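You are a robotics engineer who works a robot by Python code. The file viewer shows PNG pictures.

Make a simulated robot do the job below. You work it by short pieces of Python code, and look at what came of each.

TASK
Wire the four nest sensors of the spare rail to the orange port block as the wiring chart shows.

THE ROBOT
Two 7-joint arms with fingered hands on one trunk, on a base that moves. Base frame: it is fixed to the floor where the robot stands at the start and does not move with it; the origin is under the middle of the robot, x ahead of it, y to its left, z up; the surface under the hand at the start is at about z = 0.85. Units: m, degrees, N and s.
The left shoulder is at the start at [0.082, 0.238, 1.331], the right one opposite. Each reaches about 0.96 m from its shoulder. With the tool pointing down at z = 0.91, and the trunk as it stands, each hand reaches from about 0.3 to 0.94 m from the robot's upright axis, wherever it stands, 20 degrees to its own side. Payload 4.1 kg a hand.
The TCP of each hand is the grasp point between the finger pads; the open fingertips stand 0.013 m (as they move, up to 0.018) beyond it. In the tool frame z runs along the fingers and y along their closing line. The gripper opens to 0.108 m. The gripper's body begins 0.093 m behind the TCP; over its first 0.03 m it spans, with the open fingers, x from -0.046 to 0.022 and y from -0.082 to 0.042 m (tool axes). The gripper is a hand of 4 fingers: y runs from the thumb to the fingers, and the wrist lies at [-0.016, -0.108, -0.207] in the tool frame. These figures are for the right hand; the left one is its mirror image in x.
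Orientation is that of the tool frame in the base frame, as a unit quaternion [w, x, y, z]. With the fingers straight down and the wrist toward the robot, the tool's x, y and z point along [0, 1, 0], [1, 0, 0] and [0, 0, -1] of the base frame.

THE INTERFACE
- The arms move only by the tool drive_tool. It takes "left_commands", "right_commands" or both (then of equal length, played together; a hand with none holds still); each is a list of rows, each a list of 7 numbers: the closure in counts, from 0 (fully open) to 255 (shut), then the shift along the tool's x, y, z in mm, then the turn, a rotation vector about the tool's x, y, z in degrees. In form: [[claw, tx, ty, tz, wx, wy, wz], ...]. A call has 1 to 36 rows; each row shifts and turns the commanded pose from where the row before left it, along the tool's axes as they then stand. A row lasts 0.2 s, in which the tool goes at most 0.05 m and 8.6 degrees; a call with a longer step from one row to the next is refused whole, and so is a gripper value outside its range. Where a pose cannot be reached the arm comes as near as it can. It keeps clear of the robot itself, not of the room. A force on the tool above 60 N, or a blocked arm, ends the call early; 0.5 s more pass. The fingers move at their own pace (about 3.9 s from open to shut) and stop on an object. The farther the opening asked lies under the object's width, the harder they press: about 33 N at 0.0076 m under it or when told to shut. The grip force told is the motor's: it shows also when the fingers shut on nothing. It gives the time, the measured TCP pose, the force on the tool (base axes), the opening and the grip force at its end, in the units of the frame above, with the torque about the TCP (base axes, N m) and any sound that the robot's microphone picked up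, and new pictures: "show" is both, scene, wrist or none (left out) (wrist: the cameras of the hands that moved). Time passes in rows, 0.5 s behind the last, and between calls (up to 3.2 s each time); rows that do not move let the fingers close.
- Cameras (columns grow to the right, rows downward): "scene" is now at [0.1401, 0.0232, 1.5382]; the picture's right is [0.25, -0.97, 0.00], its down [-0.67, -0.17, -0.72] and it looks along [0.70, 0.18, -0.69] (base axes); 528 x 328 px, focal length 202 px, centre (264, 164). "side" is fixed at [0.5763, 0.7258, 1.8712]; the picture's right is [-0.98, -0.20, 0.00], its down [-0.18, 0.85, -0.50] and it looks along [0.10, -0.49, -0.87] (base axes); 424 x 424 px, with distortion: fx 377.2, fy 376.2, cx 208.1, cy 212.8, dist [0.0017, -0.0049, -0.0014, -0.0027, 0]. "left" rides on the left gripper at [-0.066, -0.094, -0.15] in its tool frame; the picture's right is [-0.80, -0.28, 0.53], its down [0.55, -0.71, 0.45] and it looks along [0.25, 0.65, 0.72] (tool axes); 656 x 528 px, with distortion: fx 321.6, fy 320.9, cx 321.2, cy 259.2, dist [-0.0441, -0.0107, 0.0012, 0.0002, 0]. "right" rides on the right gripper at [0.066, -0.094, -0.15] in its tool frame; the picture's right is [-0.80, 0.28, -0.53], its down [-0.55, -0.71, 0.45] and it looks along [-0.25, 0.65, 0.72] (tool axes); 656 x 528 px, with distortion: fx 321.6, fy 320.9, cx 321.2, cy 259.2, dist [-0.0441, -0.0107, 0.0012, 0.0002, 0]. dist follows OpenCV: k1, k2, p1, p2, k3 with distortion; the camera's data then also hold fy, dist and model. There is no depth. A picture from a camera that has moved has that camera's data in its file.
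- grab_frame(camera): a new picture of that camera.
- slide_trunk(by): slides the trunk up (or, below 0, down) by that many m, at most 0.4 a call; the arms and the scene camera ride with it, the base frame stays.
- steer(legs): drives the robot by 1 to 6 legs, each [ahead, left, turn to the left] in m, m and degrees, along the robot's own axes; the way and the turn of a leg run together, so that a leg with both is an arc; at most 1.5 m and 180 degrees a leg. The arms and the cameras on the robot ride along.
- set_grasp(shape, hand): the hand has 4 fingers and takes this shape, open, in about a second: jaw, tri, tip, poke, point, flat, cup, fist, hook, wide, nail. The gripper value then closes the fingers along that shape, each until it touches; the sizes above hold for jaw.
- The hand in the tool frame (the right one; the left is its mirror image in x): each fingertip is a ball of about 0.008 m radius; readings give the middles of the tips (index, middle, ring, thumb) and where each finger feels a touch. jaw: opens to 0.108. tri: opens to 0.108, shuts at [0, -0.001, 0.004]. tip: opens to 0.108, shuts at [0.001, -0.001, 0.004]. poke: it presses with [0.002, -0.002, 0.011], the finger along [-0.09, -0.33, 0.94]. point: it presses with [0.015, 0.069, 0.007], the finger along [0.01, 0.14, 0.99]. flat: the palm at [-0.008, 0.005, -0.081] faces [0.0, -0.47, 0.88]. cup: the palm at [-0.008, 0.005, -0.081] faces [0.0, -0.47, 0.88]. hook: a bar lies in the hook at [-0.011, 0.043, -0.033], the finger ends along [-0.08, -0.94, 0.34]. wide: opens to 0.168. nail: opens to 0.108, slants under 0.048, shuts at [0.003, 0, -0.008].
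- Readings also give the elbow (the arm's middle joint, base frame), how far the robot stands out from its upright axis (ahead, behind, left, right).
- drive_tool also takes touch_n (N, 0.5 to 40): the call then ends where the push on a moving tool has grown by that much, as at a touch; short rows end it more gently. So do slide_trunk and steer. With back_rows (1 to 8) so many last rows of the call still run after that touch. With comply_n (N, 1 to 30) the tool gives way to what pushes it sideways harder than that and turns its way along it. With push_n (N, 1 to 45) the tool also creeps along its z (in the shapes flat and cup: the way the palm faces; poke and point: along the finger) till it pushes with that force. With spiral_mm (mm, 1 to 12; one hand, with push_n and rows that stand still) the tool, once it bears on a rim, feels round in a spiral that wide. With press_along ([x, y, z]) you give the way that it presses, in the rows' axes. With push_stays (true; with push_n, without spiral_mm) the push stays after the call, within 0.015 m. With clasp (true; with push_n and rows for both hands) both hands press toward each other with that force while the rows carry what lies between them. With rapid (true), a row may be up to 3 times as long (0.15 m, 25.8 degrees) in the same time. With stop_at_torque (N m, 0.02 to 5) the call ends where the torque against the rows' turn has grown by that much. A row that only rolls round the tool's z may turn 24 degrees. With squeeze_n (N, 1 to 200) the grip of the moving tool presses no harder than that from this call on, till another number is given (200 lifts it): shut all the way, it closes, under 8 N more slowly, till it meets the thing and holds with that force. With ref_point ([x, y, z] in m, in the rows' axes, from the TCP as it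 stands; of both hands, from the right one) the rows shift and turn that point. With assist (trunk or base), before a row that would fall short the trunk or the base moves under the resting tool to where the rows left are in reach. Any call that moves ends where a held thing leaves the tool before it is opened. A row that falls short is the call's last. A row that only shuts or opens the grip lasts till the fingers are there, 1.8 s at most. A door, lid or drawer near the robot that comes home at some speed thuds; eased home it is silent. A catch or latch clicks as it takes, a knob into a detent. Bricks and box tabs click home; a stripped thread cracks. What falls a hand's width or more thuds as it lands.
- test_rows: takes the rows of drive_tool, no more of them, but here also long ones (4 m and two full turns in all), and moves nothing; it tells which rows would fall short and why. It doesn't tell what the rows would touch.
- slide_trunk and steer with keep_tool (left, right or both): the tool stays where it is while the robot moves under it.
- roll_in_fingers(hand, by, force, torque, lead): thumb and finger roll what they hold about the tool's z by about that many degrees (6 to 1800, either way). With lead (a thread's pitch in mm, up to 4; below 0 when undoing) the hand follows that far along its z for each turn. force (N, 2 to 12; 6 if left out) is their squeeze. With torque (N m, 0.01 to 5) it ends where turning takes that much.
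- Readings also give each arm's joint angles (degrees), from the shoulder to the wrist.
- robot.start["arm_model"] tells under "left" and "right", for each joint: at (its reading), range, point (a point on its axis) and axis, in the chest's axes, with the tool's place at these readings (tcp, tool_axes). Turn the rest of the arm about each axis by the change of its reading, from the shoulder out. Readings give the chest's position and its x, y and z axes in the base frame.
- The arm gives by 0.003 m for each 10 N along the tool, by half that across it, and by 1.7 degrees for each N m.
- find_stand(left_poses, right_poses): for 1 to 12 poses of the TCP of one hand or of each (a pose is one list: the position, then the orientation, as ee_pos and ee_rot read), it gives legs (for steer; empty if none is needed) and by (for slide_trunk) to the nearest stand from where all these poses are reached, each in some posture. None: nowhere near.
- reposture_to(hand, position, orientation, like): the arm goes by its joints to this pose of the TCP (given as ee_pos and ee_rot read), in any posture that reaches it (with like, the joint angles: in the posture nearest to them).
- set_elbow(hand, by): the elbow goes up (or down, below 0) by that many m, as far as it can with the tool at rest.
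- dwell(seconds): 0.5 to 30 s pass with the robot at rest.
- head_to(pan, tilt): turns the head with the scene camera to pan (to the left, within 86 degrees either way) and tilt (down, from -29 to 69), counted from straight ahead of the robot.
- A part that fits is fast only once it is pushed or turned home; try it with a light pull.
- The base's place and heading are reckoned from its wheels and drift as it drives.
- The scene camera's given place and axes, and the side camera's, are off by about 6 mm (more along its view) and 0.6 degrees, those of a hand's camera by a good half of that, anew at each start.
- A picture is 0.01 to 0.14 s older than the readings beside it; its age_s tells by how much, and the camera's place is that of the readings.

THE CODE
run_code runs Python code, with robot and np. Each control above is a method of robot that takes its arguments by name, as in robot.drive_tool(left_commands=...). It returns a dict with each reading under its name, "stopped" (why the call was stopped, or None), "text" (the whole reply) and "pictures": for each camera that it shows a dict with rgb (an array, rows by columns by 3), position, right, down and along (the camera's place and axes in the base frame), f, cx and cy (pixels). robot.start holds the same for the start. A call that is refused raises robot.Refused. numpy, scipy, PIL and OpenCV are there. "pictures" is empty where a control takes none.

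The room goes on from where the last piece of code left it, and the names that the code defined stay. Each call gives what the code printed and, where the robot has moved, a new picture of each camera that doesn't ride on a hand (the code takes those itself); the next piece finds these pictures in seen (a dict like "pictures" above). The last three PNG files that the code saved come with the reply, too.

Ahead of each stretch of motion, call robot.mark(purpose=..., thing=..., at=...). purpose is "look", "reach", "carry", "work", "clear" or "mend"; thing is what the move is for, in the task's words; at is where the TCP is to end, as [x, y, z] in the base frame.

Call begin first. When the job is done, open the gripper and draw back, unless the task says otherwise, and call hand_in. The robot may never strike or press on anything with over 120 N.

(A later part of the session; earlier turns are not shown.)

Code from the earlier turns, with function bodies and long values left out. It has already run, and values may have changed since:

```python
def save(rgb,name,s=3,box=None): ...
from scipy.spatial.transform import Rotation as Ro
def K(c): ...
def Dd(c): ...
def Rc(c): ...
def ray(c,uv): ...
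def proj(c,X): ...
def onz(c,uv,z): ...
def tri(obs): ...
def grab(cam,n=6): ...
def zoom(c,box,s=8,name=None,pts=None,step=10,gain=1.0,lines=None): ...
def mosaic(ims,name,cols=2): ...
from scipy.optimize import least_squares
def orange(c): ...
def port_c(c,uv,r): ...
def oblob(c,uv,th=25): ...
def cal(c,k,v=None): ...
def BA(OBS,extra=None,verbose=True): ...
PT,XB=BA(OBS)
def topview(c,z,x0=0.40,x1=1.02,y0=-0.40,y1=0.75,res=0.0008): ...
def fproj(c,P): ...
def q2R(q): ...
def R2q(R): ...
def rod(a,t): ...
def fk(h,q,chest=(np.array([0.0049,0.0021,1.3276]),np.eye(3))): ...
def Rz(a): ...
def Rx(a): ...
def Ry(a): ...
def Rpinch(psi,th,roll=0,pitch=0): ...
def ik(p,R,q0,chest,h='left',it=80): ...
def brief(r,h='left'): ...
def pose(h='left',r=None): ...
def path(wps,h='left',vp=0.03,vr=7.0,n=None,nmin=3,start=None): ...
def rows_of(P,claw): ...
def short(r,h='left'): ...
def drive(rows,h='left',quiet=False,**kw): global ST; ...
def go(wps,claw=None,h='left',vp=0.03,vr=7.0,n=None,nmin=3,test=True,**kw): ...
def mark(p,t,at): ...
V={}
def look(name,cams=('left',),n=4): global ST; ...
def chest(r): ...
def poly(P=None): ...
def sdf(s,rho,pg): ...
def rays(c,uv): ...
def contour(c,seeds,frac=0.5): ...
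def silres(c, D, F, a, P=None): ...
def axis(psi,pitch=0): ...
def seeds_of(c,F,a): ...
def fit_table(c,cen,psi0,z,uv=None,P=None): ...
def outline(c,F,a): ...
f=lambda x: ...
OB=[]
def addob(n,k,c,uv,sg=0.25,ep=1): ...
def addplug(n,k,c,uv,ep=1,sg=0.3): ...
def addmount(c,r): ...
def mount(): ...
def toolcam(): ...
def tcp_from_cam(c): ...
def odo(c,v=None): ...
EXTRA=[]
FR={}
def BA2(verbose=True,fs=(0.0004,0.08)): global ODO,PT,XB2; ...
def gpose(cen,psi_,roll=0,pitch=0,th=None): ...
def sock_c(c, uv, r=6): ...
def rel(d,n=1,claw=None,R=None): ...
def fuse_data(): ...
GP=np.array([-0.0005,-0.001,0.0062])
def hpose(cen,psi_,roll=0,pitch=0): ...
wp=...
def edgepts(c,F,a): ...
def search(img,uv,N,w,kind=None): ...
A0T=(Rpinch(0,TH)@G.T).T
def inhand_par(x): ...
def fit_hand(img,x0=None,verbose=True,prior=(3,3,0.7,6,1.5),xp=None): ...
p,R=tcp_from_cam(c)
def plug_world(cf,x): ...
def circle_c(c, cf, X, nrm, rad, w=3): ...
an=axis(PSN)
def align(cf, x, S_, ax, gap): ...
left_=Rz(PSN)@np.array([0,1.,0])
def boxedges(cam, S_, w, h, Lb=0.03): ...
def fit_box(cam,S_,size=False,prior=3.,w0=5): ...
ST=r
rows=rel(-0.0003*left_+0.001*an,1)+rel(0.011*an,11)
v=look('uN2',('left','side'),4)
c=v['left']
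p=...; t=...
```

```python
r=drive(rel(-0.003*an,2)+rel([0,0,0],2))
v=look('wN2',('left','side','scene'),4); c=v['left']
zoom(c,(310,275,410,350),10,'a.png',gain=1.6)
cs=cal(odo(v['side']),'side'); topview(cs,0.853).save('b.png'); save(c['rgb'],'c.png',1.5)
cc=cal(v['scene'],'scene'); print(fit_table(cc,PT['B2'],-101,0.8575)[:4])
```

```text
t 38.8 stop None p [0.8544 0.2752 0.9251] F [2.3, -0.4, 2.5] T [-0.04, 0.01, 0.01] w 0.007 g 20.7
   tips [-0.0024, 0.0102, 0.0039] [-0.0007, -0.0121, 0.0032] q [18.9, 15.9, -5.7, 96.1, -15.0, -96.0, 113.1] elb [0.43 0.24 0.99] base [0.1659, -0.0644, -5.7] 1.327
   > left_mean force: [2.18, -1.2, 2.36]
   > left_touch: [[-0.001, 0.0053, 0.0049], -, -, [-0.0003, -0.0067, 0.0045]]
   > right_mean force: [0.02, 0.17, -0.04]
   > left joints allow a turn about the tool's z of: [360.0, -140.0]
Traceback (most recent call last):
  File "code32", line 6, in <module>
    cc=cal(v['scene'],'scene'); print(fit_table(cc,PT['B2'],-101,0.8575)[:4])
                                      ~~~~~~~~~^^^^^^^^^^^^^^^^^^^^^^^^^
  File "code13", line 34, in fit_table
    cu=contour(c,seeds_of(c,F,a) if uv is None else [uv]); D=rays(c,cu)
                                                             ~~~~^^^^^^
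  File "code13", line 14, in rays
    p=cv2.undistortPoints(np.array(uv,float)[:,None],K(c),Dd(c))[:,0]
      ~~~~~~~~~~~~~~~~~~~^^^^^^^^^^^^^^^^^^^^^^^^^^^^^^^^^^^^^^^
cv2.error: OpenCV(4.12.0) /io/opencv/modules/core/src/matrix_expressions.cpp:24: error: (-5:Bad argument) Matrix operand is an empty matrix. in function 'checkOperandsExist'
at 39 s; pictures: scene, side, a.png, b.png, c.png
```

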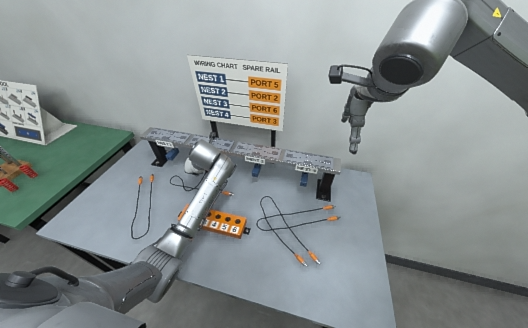

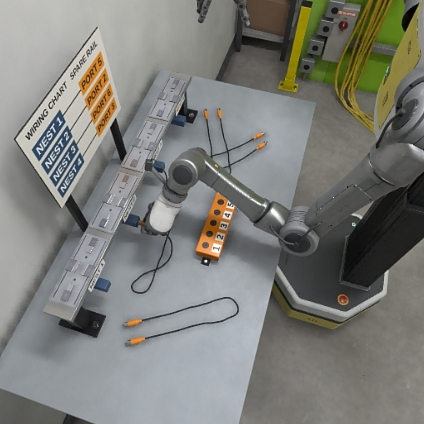

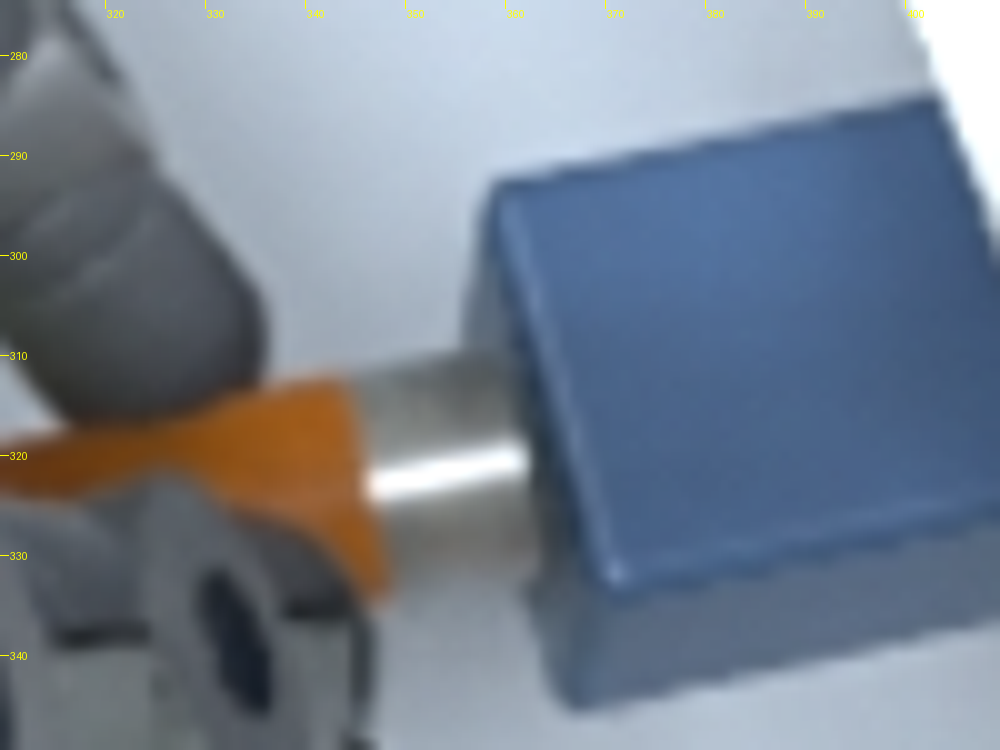

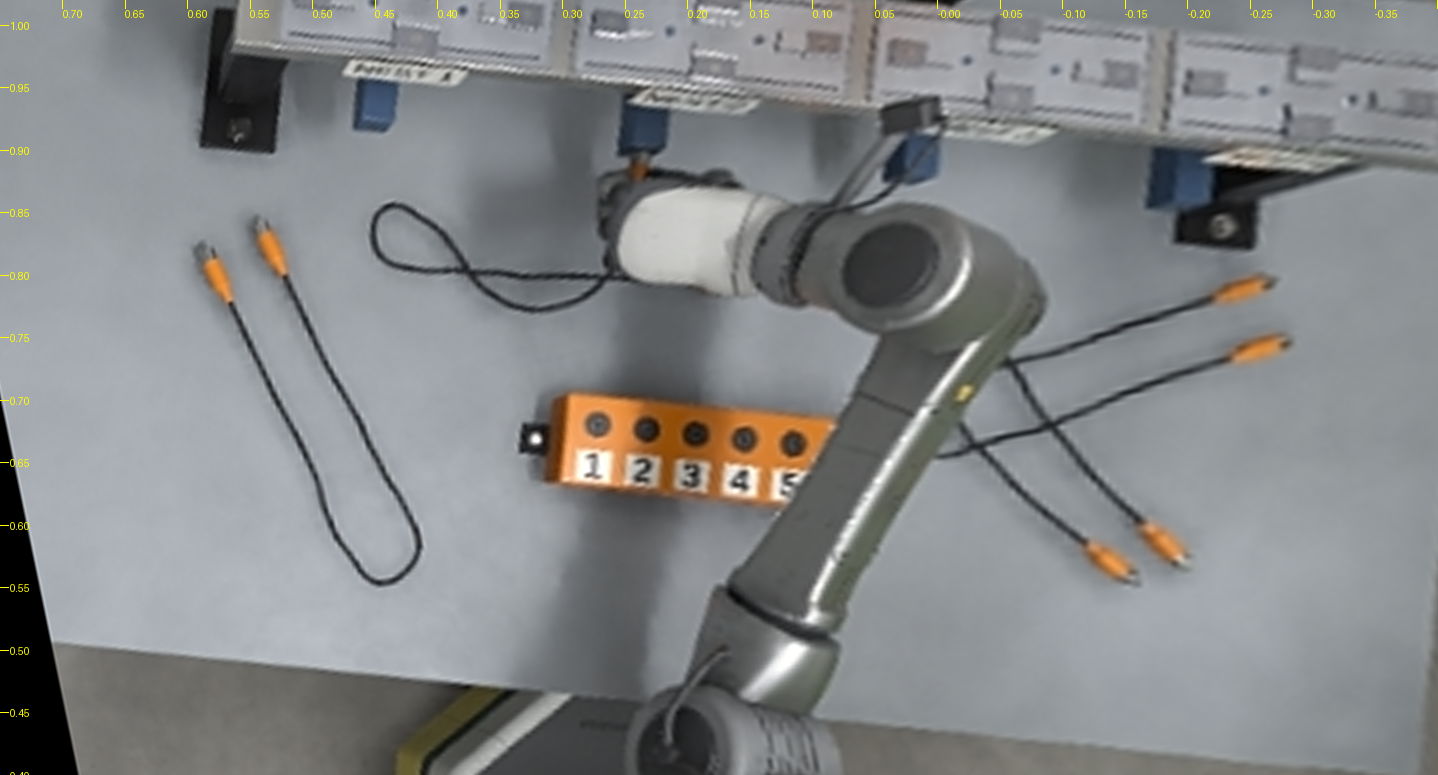

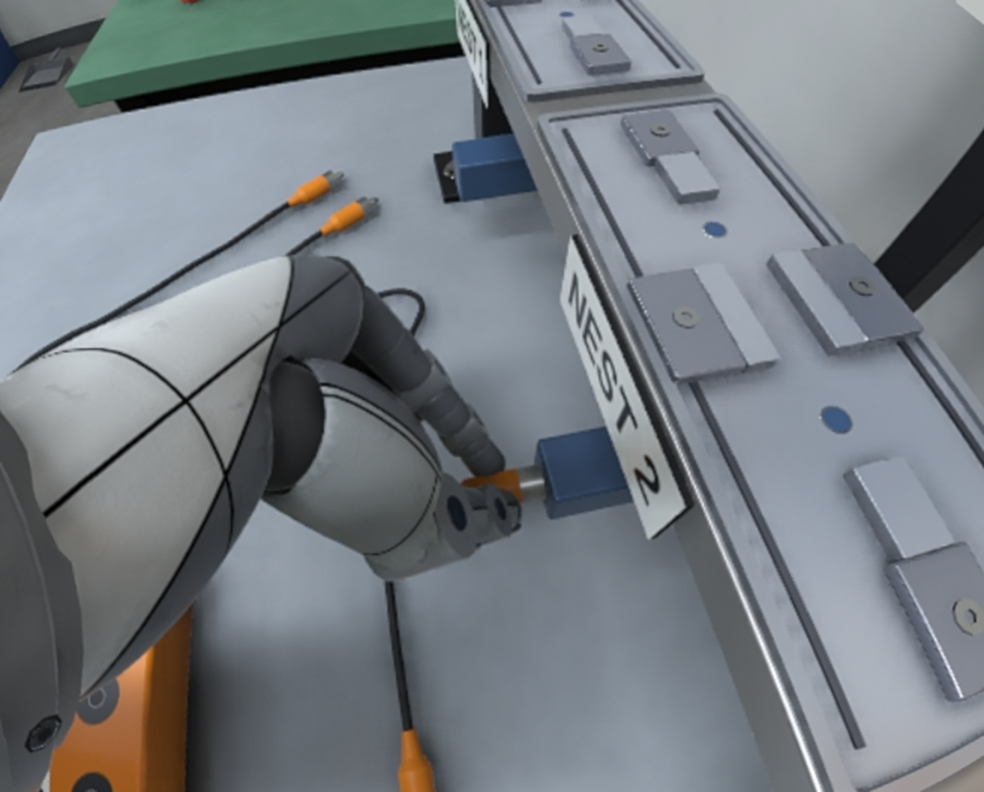

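```python
cc=cal(v['scene'],'scene'); cen,ps,m,ma,cu=fit_table(cc,[0.79,0.17],-95,0.8575,(229,194)); print(cen,ps,m,ma)
cl=cal(v['left'],'left'); e1=onz(cl,(272,487),0.8572); e2=onz(cl,(278,520),0.8572); ps2=np.degrees(np.arctan2(*(e2-e1)[1::-1])); cen2=e1+axis(ps2)*0.0241; print(cen2,ps2)
GP=GP+A0T@np.array([-0.0003,-0.001,-0.0013]); print(GP)
EXTRA[:]=[('B1',(0,0,1),0.857,0.0007),('N2',(0,0,1),0.920,0.0007)]
p,R=pose(); back=p+0.045*np.array([-0.45,0.04,0.89])
mark('clear','sensor plug in nest 2',back)
r=drive([[190]+rel(0.001*an+[0,0,0.0005])[0][1:],[190,0,0,0,0,0,0]])
mark('reach','port plug of the cable from nest 2',gpose(cen2,ps2)[0])
wp=[(back,R),gpose([0.80,0.21,0.965],-55),gpose(cen2+[-0.004,0.004,0.05],ps2)]
t=go(wp,test='only')
if 'every row' in t['text'] and r['left_width']>0.02:
    r=go(wp,test=False); v=look('hB2',('left','side','scene')); c=v['left']; addmount(c,ST); save(c['rgb'],'a.png',2)
    zoom(v['side'],(110,150,250,290),7,'b.png')
```

```text
Traceback (most recent call last):
  File "code33", line 2, in <module>
    cc=cal(v['scene'],'scene'); cen,ps,m,ma,cu=fit_table(cc,[0.79,0.17],-95,0.8575,(229,194)); print(cen,ps,m,ma)
                                               ~~~~~~~~~^^^^^^^^^^^^^^^^^^^^^^^^^^^^^^^^^^^^^
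  File "code13", line 34, in fit_table
    cu=contour(c,seeds_of(c,F,a) if uv is None else [uv]); D=rays(c,cu)
                                                             ~~~~^^^^^^
  File "code13", line 14, in rays
    p=cv2.undistortPoints(np.array(uv,float)[:,None],K(c),Dd(c))[:,0]
      ~~~~~~~~~~~~~~~~~~~^^^^^^^^^^^^^^^^^^^^^^^^^^^^^^^^^^^^^^^
cv2.error: OpenCV(4.12.0) /io/opencv/modules/core/src/matrix_expressions.cpp:24: error: (-5:Bad argument) Matrix operand is an empty matrix. in function 'checkOperandsExist'
at 39 s; pictures: none, as the robot has not moved
```

```python
cl=cal(v['left'],'left'); e1=onz(cl,(272,487),0.8572); e0=onz(cl,(268,450),0.856); ps2=np.degrees(np.arctan2(*(e1-e0)[1::-1])); cen2=e1+axis(ps2)*0.0241; print(cen2,ps2,onz(cc,(233,195),0.857))
assert abs(ps2+95)<15 and abs(cen2[1]-0.17)<0.04
GP=np.array([-0.0005,-0.001,0.0062])+A0T@np.array([-0.0003,-0.001,-0.0013]); print(GP)
EXTRA[:]=[('B1',(0,0,1),0.857,0.0007),('N2',(0,0,1),0.920,0.0007)]
p,R=pose(); back=p+0.045*np.array([-0.45,0.04,0.89])
mark('clear','sensor plug in nest 2',back)
r=drive([[190]+rel(0.001*an+[0,0,0.0005])[0][1:],[190,0,0,0,0,0,0]])
mark('reach','port plug of the cable from nest 2',gpose(cen2,ps2)[0])
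wp=[(back,R),gpose([0.80,0.21,0.965],-55),gpose(cen2+[-0.004,0.0,0.05],ps2)]
t=go(wp,test='only')
if 'every row' in t['text'] and r['left_width']>0.02:
    r=go(wp,test=False); v=look('hB2',('left','side','scene')); c=v['left']; addmount(c,ST); save(c['rgb'],'a.png',2)
    zoom(v['side'],(110,150,250,290),7,'b.png')
```

```text
[0.793  0.175  0.8572] -95.64855602751182 [0.7857 0.1473 0.857 ]
[ 0.0005 -0.0019  0.0072]
t 39.7 stop None p [0.8543 0.2754 0.9249] F [-0.1, -0.5, 0.6] T [0.0, -0.03, 0.02] w 0.0137 g 0.1
   tips [-0.0017, 0.0129, 0.0042] [0.0, -0.0159, 0.0029] q [19.0, 15.9, -5.8, 96.0, -15.0, -96.1, 113.1] elb [0.43 0.24 0.99] base [0.1658, -0.0644, -5.7] 1.3269
   > left joints allow a turn about the tool's z of: [360.0, -140.0]
test: every row is in reach
left fingertips at the last pose, as now bent (base frame): [[0.807, 0.175, 0.907], [0.788, 0.217, 0.96], [0.785, 0.236, 0.956], [0.769, 0.178, 0.908]] 17
at 40 s; pictures: scene, side
```

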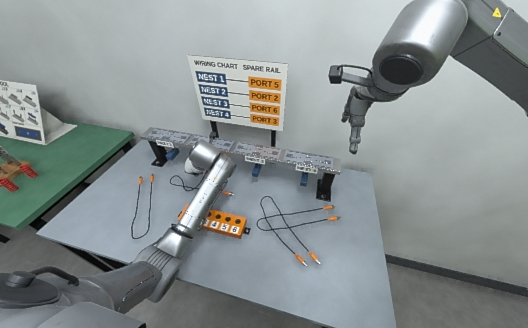

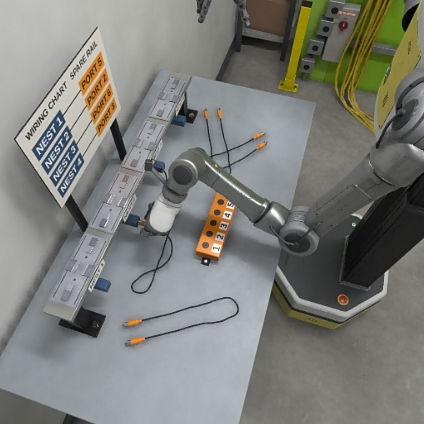

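```python
v=look('oN2',n=2); im0=zoom(v['left'],(280,260,420,390),5,gain=1.5)
d=np.abs(v['left']['rgb']-V['wN2']['left']['rgb'])[280:380,290:355].mean(); no=(orange(v['left'])[305:345,300:352]>30).sum(); print(d,no)
im0.save('c.png')
if no>650:
    r=go(wp,test=False); v=look('hB2',('left','side','scene')); c=v['left']; addmount(c,ST); save(c['rgb'],'a.png',2)
    zoom(v['side'],(110,150,250,290),7,'b.png')
del V['oN2']
```

```text
21.269115384615386 867
t 43.8 stop None p [0.7898 0.1787 0.9111] F [-0.4, -0.4, 0.2] T [-0.02, 0.0, -0.02] w 0.0278 g 0.1
   tips [-0.0004, 0.0211, 0.0047] [0.0019, -0.0232, 0.0034] q [7.7, 44.4, -17.9, 110.7, 45.3, -53.6, 44.3] elb [0.36 0.42 1.05] base [0.1659, -0.0644, -5.7] 1.3263
   > left joints allow a turn about the tool's z of: [200.0, -130.0]
at 44 s; pictures: scene, side, c.png, a.png, b.png
```

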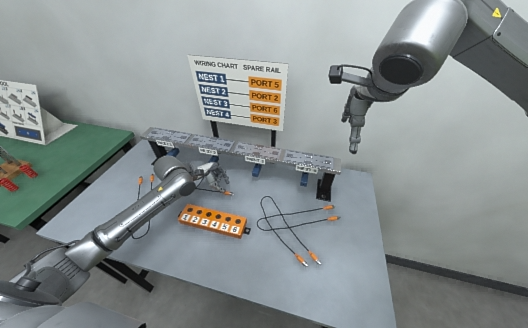

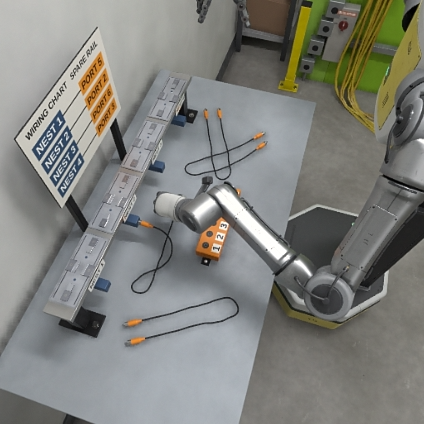

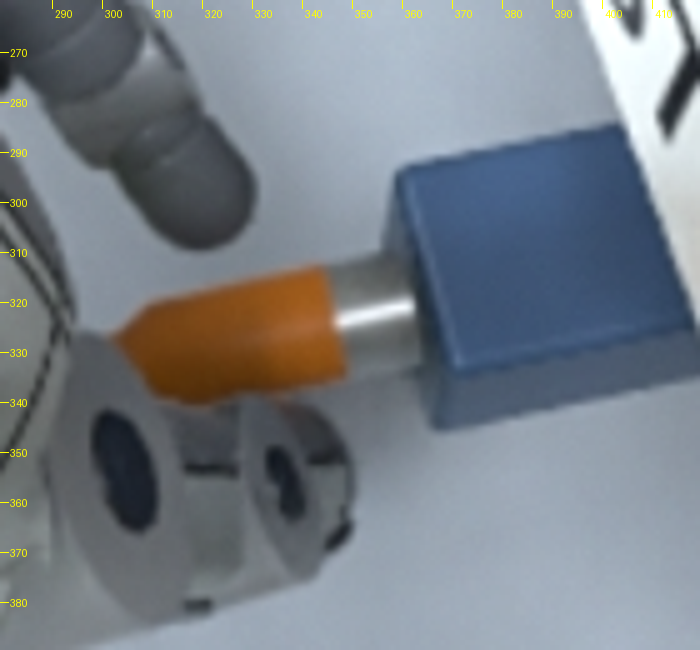

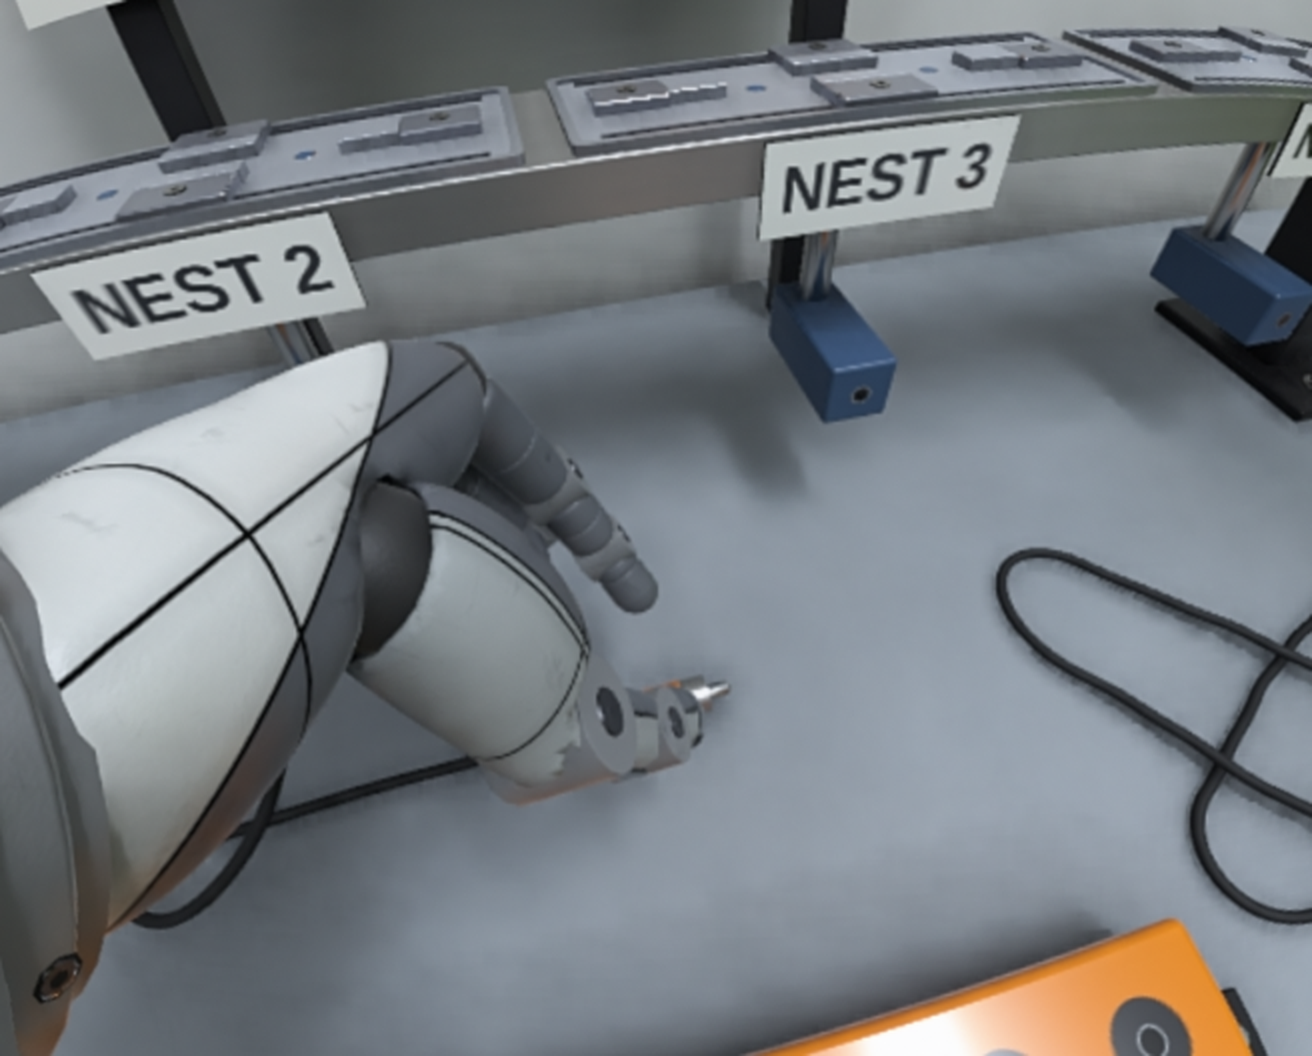

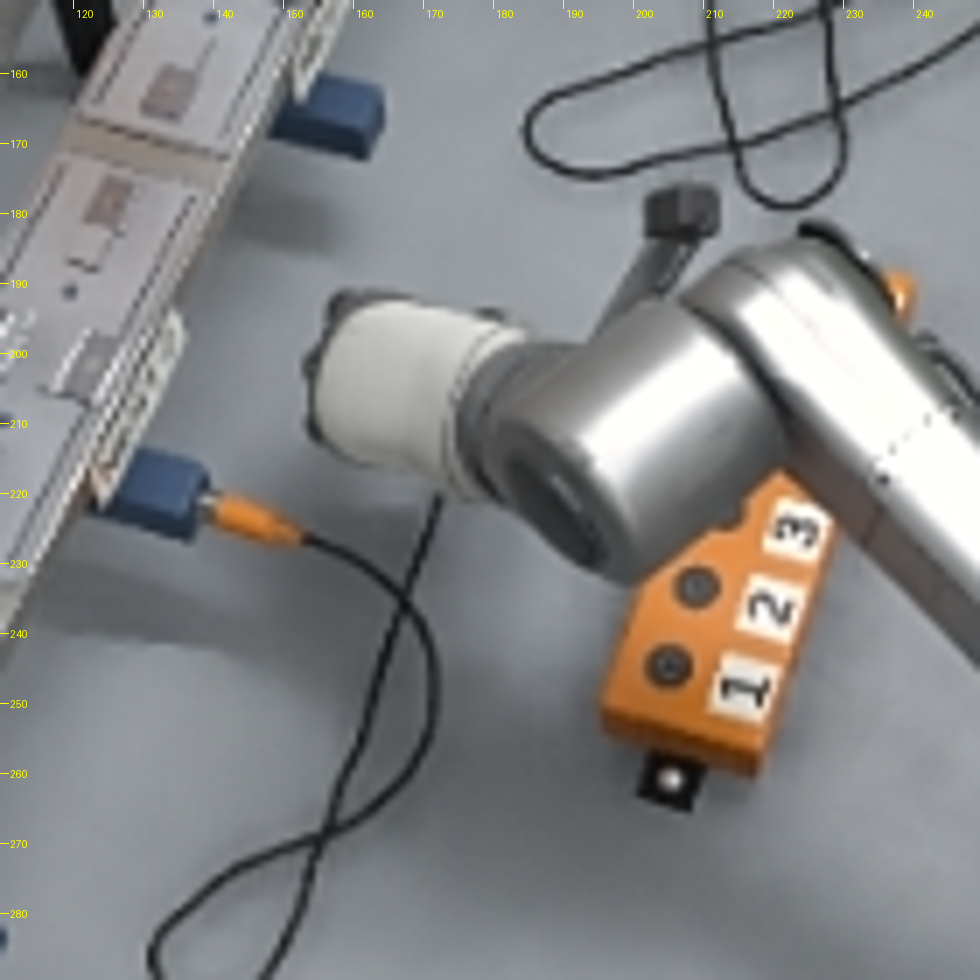

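```python
c=V['hB2']['left']; cl=cal(c,'left')
for n in ['N3','N4']:
    uv=sock_c(c,proj(cl,PT[n])[0],6); print(n,uv,uv-proj(cl,PT[n])[0]); addob(n,'left',c,uv)
uv,x,e=circle_c(c,cl,PT['P6'],[0,0,1],10.2); print(uv,x,e); addob('P6','left',c,uv,0.4)
BA2(fs=(0.0009,0.06)); cl=FR[id(c)]
e1=onz(cl,(365.6,343.4),0.857); e0=onz(cl,(237,381),0.8555); ps2=np.degrees(np.arctan2(*(e1-e0)[1::-1])); cen3=e1-axis(ps2)*0.0289; print(cen3,ps2)
def descend(cen,ps,name,zt=0.857):
    cen=np.r_[cen[:2],zt]; p,R=hpose(cen,ps)
    P=path([(p+[0,0,0.022],R),(p+[0,0,0.004],R)],vp=0.014)
    rows=rows_of(P,190)
    drive(rows,quiet=True)
    dz=p[2]-pose()[0][2]
    r=drive(rel([0,0,min(-0.002,0.5*(dz-0.004))-0.0005],3),touch_n=3)
    v=look(name); c=v['left']; addmount(c,ST); cl=cal(c,'left')
    F,a=inhand_par(np.zeros(5)); tc=cal(toolcam(),'left'); tc['rgb']=c['rgb']
    cu=contour(tc,seeds_of(tc,F,a)); cu=cu[cu[:,0]>312]; D=rays(tc,cu)
    s=least_squares(lambda x:silres(tc,D,*inhand_par(np.array([x[0],x[1],0,x[2],0]))),[0.1,0.1,0.1],loss='soft_l1',f_scale=0.2)
    print('target',p,'cam tcp',tcp_from_cam(c)[0],'plug off (along,left mm, yaw)',s.x)
    return s.x,zoom(tc,(280,265,410,385),6,gain=1.2,lines=outline(tc,F,a))
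if np.linalg.norm(cen3-cen2)<0.005:
    x,im=descend((cen3*2+cen2)/3,ps2,'tB2'); im.save('a.png')
```

```text
N3 [429.9926 196.9949] [ 1.1877 -0.0666]
N4 [641.5046 159.5905] [0.2371 0.1675]
[575.5382 521.0279] [ 0.1493  0.9471 10.1863] 0.00778026947910037
left [ 1.1621  0.8347 -1.233 ] [-0.3177 -0.0294  0.1491] sd [0.5 0.5 0.9]
right [-0.2451  1.8021  2.8832] [-0.0605  0.3312 -0.1029] sd [1.5 1.4 1.5]
scene [ 0.0216  5.1091 -2.1622] [-0.4284 -0.0549 -0.2592] sd [2.  2.9 2.1]
side [-2.0191  3.4097  0.5139] [-0.1187 -0.0092  0.2346] sd [3.2 3.  2.7]
ports [ 0.6772  0.2844  0.8811 -0.0974  0.0382] [0.0007 0.0006 0.0008 0.0023 0.0001] 
nests [ 0.8959  0.4705  0.9191 -0.0985  0.2011] [0.0009 0.0009 0.0006 0.0021 0.0005] 
plug z 0.8581514565269096 0.0007810458227219226 odo [-0.0024  0.0033  0.006 ] cost 55.97928767317319 197 tips [ 0.6882 -1.0062  0.2818  0.3463  0.8882  0.1145 -0.3974  0.9218]
  frame 0 [-0.53 -0.2  -0.48] [ 0.01 -0.03  0.01]
  frame 4 [ 1.18 -0.19 -0.46] [-0.01  0.08 -0.02]
  frame 6 [ 0.91 -0.14  0.5 ] [0.02 0.03 0.03]
  frame 9 [-0.66 -0.16 -0.17] [-0.02 -0.04  0.02]
  frame 10 [-0.94  0.57  1.18] [-0.03 -0.07 -0.04]
  frame 11 [-0.31 -0.13 -0.78] [-0.02 -0.02  0.02]
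  frame 12 [-0.7   0.03  0.14] [ 0.02  0.03 -0.  ]
[0.7918 0.1762 0.857 ] -92.50569858697999
t 46.3 stop None p [0.7934 0.1793 0.8639] F [0.0, -0.2, 1.7] T [-0.01, -0.03, 0.0] w 0.0279 g 0.1
   tips [-0.0002, 0.022, 0.0055] [0.0016, -0.0224, 0.0031] q [6.6, 40.2, -19.3, 104.9, 40.6, -49.6, 43.9] elb [0.35 0.4  1.03] base [0.1659, -0.0644, -5.7] 1.3263
   > left_touch: [[0.0054, 0.0229, 0.0122], -, -, [0.0078, -0.0237, 0.0115]]
   > left joints allow a turn about the tool's z of: [190.0, -90.0]
target [0.7942 0.179  0.8634] cam tcp [0.7942 0.1778 0.8634] plug off (along,left mm, yaw) [-1.1671  0.8225 -0.9261]
at 46 s; pictures: scene, side, a.png
```

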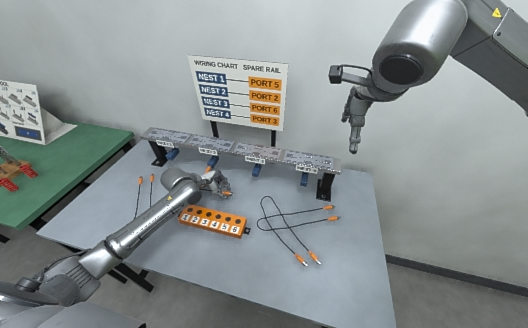

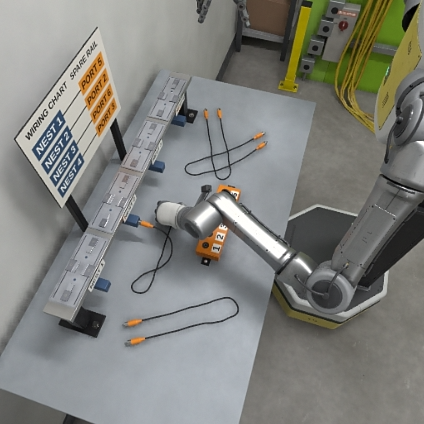

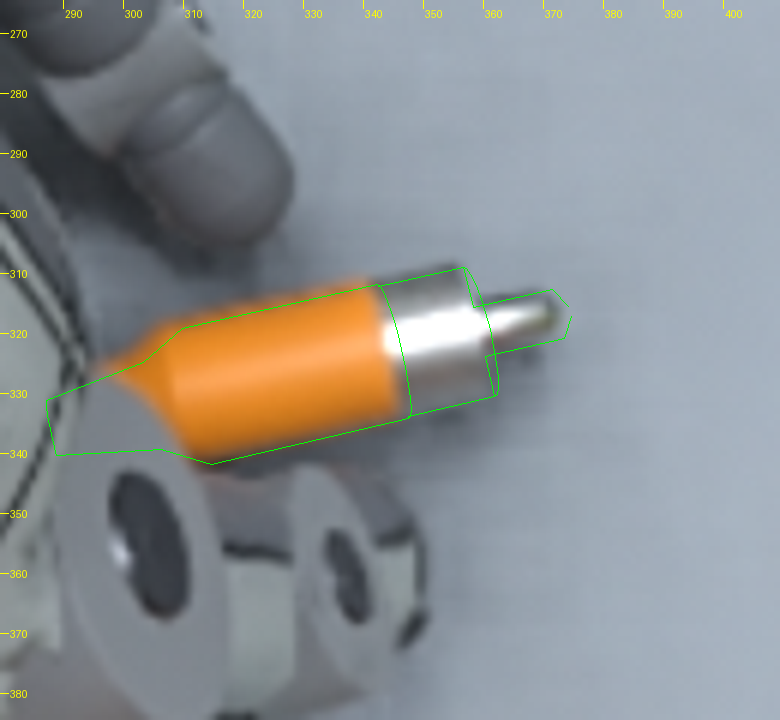

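```python
def close_lift(name,thing,at,d=(0,0,0.024)):
    r=drive([[255,0,0,0,0,0,0]]*2,squeeze_n=20)
    assert 0.004<r['left_width']<0.010 and r['left_grip_force']>15
    mark('carry',thing,at)
    r=drive(rel([0,0,0.004],1)+rel(d,3),quiet=True)
    v=look(name); c=v['left']; addmount(c,ST)
    x,im=fit_hand(c['rgb'],prior=(3,3,0.3,6,0.5)); v['x']=x; print('w',r['left_width'],r['stopped'],r.get('left_touch'))
    return x,im,(r['left_width']>0.004 and abs(x[0])<4 and abs(x[1])<2.5 and abs(x[3])<8)
def xpose(x,S_,ax,gap,Rn):
    F,a=inhand_par(x); R2=Ro.from_rotvec(np.cross(Rn@a,ax)).as_matrix()@Rn
    return S_-gap*ax-R2@(F+0.0184*a),R2
dn=np.array([0,0,-1.])
Rp=hpose([0,0,0],-128,0,90)[1]
XH,im,ok=close_lift('lB2','port plug to port 2',hpose(PT['P2']+[0,0,0.0195],-128,0,90)[0],(-0.006,0,0.024)); ims=[im]
if ok:
    wp=[hpose([0.74,0.20,0.935],-108,0,42),xpose(XH,PT['P2'],dn,0.028,hpose([0,0,0],-126,0,86)[1]),xpose(XH,PT['P2'],dn,0.011,Rp)]
    t=go(wp,test='only',vr=6.5)
    if 'every row' in t['text']:
        r=go(wp,test=False,vr=6.5)
        v=look('pP2',('left','scene','side')); c=v['left']; addmount(c,ST)
        x,im=fit_hand(c['rgb'],XH,prior=(3,3,0.3,6,0.5)); ims.append(im)
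        cc=cal(c,'left'); zoom(cc,(0,0,656,528),2,'b.png',step=50,pts=fproj(cc,[PT['P%d'%i] for i in range(1,7)]))
mosaic(ims,'a.png',1)
```

```text
t 48.2 stop None p [0.7929 0.1795 0.8636] F [0.6, 0.0, 2.7] T [-0.01, -0.01, 0.02] w 0.0053 g 20.4
   tips [-0.0015, 0.0086, 0.0041] [0.0006, -0.0137, 0.0037] q [6.6, 40.2, -19.3, 104.9, 40.6, -49.6, 43.9] elb [0.35 0.4  1.03] base [0.1659, -0.0644, -5.7] 1.3263
   > left_mean force: [-0.21, -0.04, 2.48]
   > left_touch: [[-0.0003, 0.0046, 0.0043], -, -, [-0.0002, -0.0093, 0.0054]]
   > right_mean force: [0.11, -0.34, 0.27]
   > left joints allow a turn about the tool's z of: [190.0, -90.0]
in hand (along,left,up mm; yaw,pitch deg) [-1.08 -2.21  0.13  0.57 -0.25] score 28.7 res by kind [np.float64(0.5), np.float64(0.31), np.float64(0.01), np.float64(-0.18), np.float64(0.21), np.float64(0.5)]
w 0.0068 None [[-0.0004, 0.0036, 0.0062], None, None, [-0.0002, -0.0092, 0.0049]]
test: every row is in reach
left fingertips at the last pose, as now bent (base frame): [[0.681, 0.237, 0.92], [0.639, 0.201, 0.962], [0.638, 0.205, 0.981], [0.662, 0.25, 0.92]] 18
t 53.6 stop None p [0.6717 0.2388 0.923 ] F [0.3, -0.6, -0.4] T [-0.01, -0.03, -0.02] w 0.0049 g 9.6
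   tips [-0.0008, 0.008, 0.0054] [-0.0004, -0.0139, 0.0033] q [1.6, 54.9, -57.3, 122.6, -43.1, -74.5, 32.5] elb [0.32 0.46 1.09] base [0.1659, -0.0644, -5.7] 1.3288
   > left_touch: [[0.0001, 0.0038, 0.0066], -, -, [-0.0005, -0.0089, 0.0057]]
   > left joints allow a turn about the tool's z of: [240.0, -180.0]
in hand (along,left,up mm; yaw,pitch deg) [-0.99 -2.05  0.15  0.57 -0.24] score 23.8 res by kind [np.float64(0.59), np.float64(0.02), np.float64(-0.27), np.float64(-0.08), np.float64(0.3), np.float64(0.4)]
at 54 s; pictures: scene, side, b.png, a.png
```

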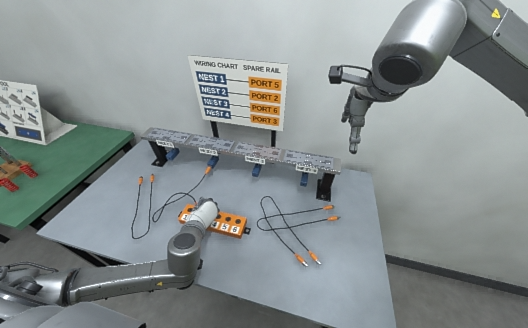

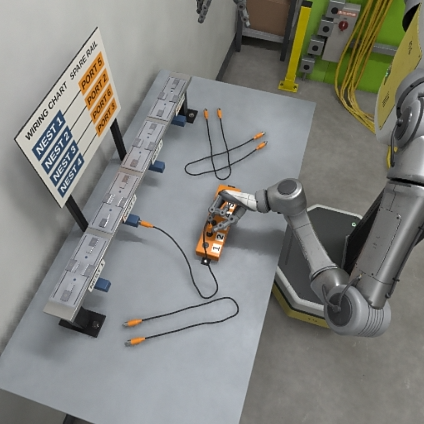

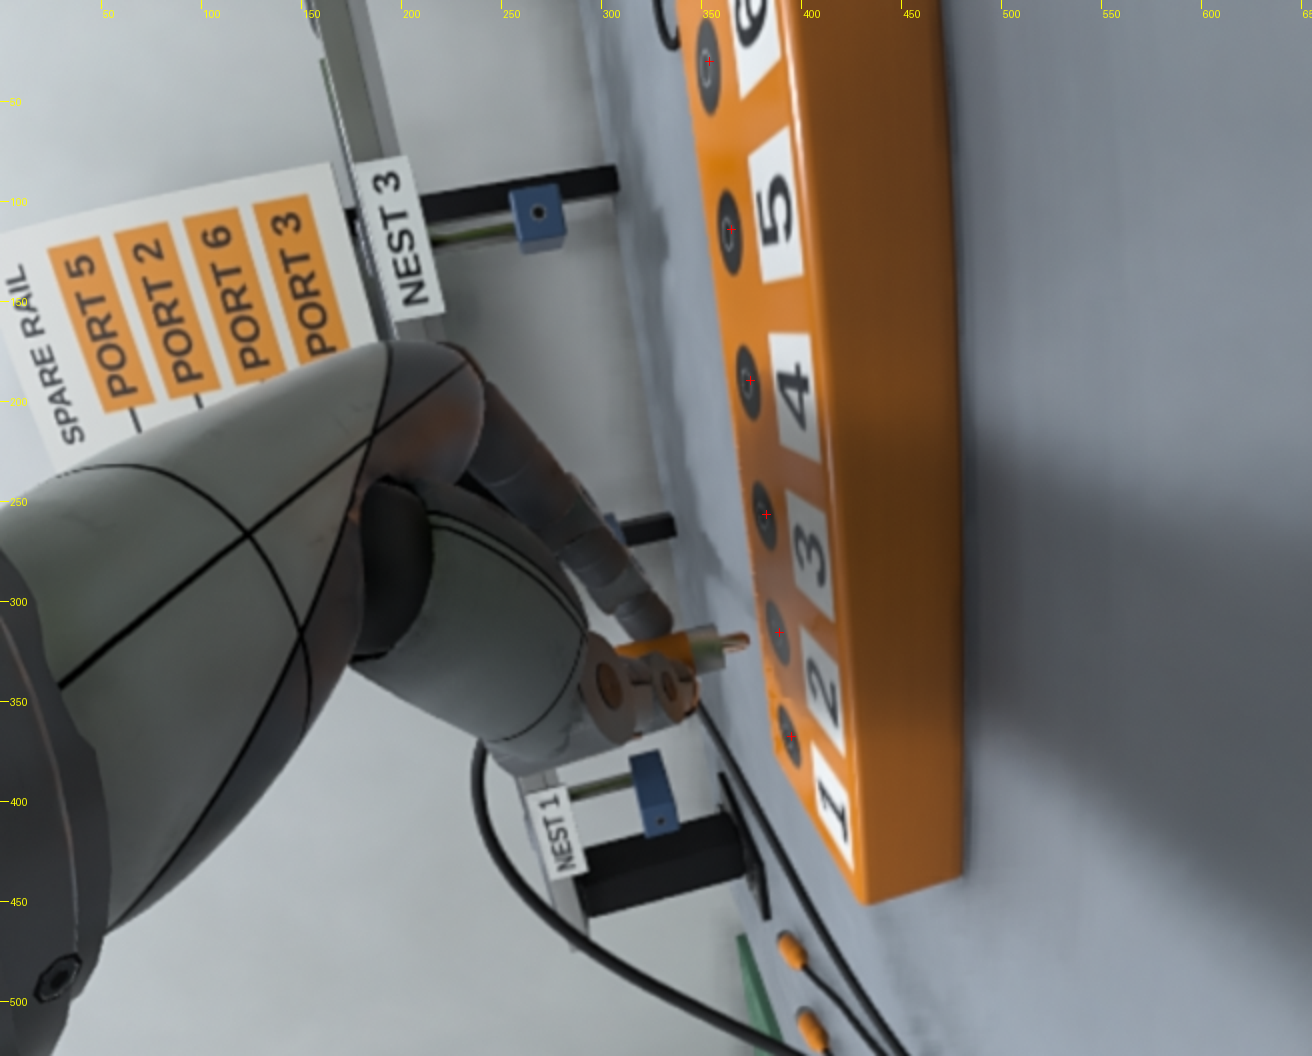

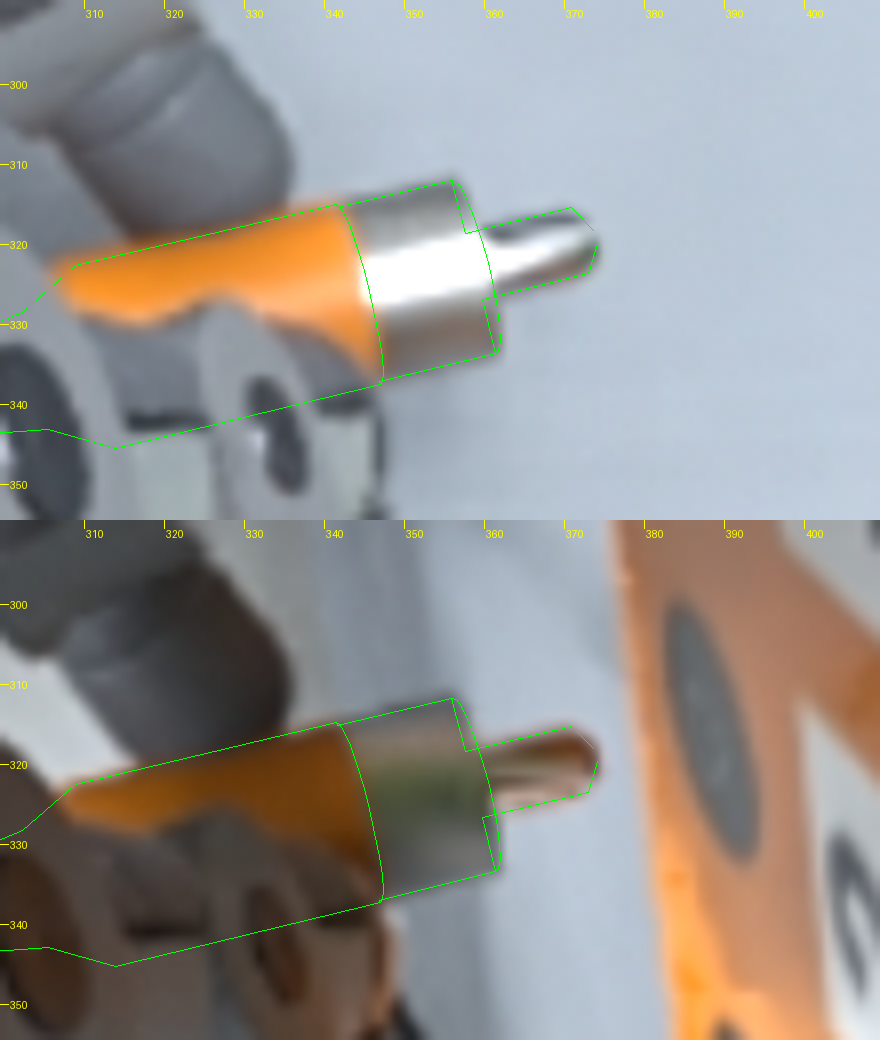

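```python
c=V['pP2']['left']; cl=cal(c,'left'); n0=len(OB)
for i in range(2,7):
    uv,x,e=circle_c(c,cl,PT['P%d'%i],[0,0,1],10.2,w=2); print(i,uv,x,e); addob('P%d'%i,'left',c,uv,0.3)
for n in ['N3','N1']:
    uv=sock_c(c,proj(cl,PT[n])[0],5); print(n,uv,uv-proj(cl,PT[n])[0]); addob(n,'left',c,uv)
BA2(fs=(0.0009,0.06)); cf=FR[id(c)]
XH,im=fit_hand(c['rgb'],XH,prior=(3,3,0.1,6,0.3),xp=(0,0,-0.6,0,0))
Fw,aw=plug_world(cf,XH); d=PT['P2']-cf['position']; d[2]=0; d/=np.linalg.norm(d); e=(Fw+0.0184*aw-PT['P2'])*1000; print('err',e,'depth',e@d,aw)
cs=cal(odo(V['pP2']['side']),'side')
mosaic([zoom(cs,(190,205,235,255),16,gain=1.3,lines=outline(cs,Fw,aw),pts=fproj(cs,PT['P2'])),zoom(cs,(190,205,235,255),16,gain=1.3)],'b.png')
zoom(cf,(240,0,420,430),3,'a.png',pts=[o['uv'] for o in OB[n0:]],step=50,gain=1.3)
```

```text
2 [388.1421 316.0146] [-2.1427 -2.1064 10.2571] 0.05666303375363768
3 [381.4082 257.6855] [-1.9796 -1.8205 10.1537] 0.08582098271816675
4 [373.4282 191.1897] [-1.9799 -1.4526 10.0866] 0.030996721813776544
5 [364.2068 116.3511] [-1.8341 -1.1864 10.0919] 0.03630495908210776
6 [353.4474  33.3722] [-1.6851 -1.0472 10.1112] 0.03770993095778762
N3 [268.8547 105.8254] [-0.641   0.5478]
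N1 [329.9543 410.1599] [-0.8504  0.0393]
left [ 1.0507  0.8069 -1.7459] [-0.2854 -0.0018  0.1939] sd [0.4 0.4 0.8]
right [-0.1404  1.8112  2.666 ] [-0.0672  0.3373 -0.0889] sd [1.4 1.4 1.4]
scene [-0.0112  5.1109 -2.2042] [-0.4297 -0.0548 -0.2553] sd [1.9 2.9 2. ]
side [-1.9469  3.3246  0.5233] [-0.1127 -0.003   0.2362] sd [3.2 2.9 2.6]
ports [ 0.6778  0.2844  0.8815 -0.1034  0.0381] [0.0007 0.0005 0.0005 0.0019 0.0001] 
nests [ 0.8969  0.47    0.9197 -0.102   0.2009] [0.0008 0.0008 0.0005 0.0014 0.0005] 
plug z 0.8592805710081596 0.0006842977395468003 odo [-0.0021  0.0034  0.0054] cost 93.12550349523981 211 tips [ 0.6234 -0.8755  0.2064  0.5248  0.8373  0.2775 -0.4601  1.0431]
  frame 0 [-0.55 -0.18  0.09] [ 0.01 -0.02  0.01]
  frame 4 [ 1.35 -0.22 -0.26] [ 0.01  0.04 -0.01]
  big 4 B2 left [0.387  2.9272]
  frame 6 [ 1.1  -0.08  0.23] [0.   0.01 0.01]
  big 6 N4 left [2.9554 0.5025]
  frame 9 [-0.66  0.03 -0.44] [0.   0.   0.02]
  frame 10 [-0.98  0.7   0.88] [-0.01 -0.02  0.01]
  frame 11 [-0.03 -0.09 -0.5 ] [-0.   -0.01  0.  ]
  frame 12 [-0.57  0.11 -0.13] [0.01 0.01 0.01]
  frame 13 [ 0.15 -0.34 -0.35] [ 0.01  0.   -0.  ]
in hand (along,left,up mm; yaw,pitch deg) [-0.89 -1.56 -0.58  0.2  -0.1 ] score 22.7 res by kind [np.float64(0.66), np.float64(0.15), np.float64(-0.17), np.float64(-0.25), np.float64(0.44), np.float64(0.61)]
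err [-1.109  -0.7459  9.3291] depth -1.3196300262920604 [-0.0091  0.0024 -1.    ]
at 54 s; pictures: b.png, a.png
```

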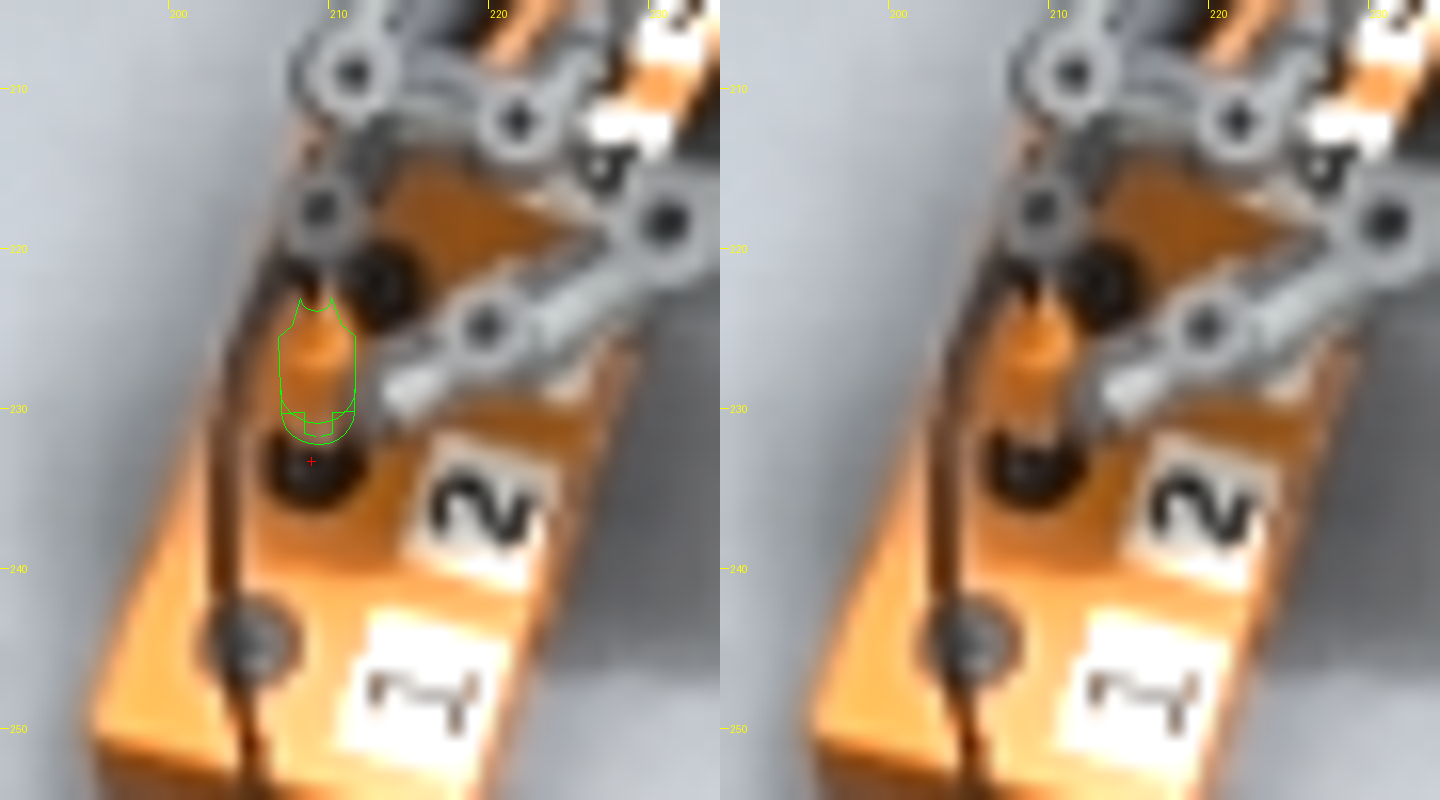

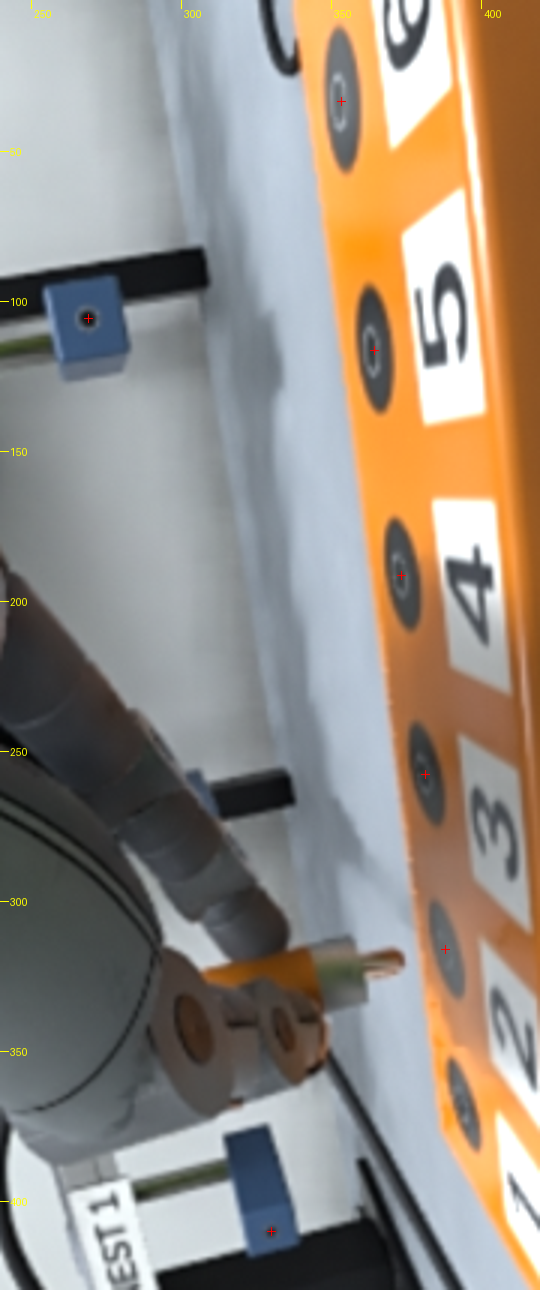

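```python
mark('work','port plug into port 2',pose()[0]+[0.0009,0.0006,-0.019])
z0=pose()[0][2]
r=drive(rel([0.0009,0.0006,-0.006],2)+rel([0,0,-0.0105],7),touch_n=6); print(pose()[0][2]-z0)
v=look('iP2'); zoom(v['left'],(300,280,410,360),10,'a.png',gain=1.6)
```

```text
t 56.7 stop stopped in row 9 (left hand): the force on the tool changed by as much as was asked; the commanded pose now lies on the row's line, as far along as the tool got p [0.673  0.2384 0.9085] F [0.3, 0.1, 1.5] T [0.04, -0.02, 0.0] w 0.0042 g 19.7
   tips [-0.0025, 0.0088, 0.0051] [-0.0005, -0.0125, 0.003] q [1.4, 53.9, -57.4, 119.9, -44.3, -73.0, 33.8] elb [0.31 0.46 1.08] base [0.1659, -0.0644, -5.7] 1.3287
   > left_touch: [[-0.0015, 0.0043, 0.0058], -, -, [-0.0001, -0.0066, 0.0046]]
   > left joints allow a turn about the tool's z of: [240.0, -180.0]
   > stopped in row 9 (left hand): the force on the tool changed by as much as was asked; the commanded pose now lies on the row's line, as far along as the tool got
-0.014500000000000068
at 57 s; pictures: scene, side, a.png
```

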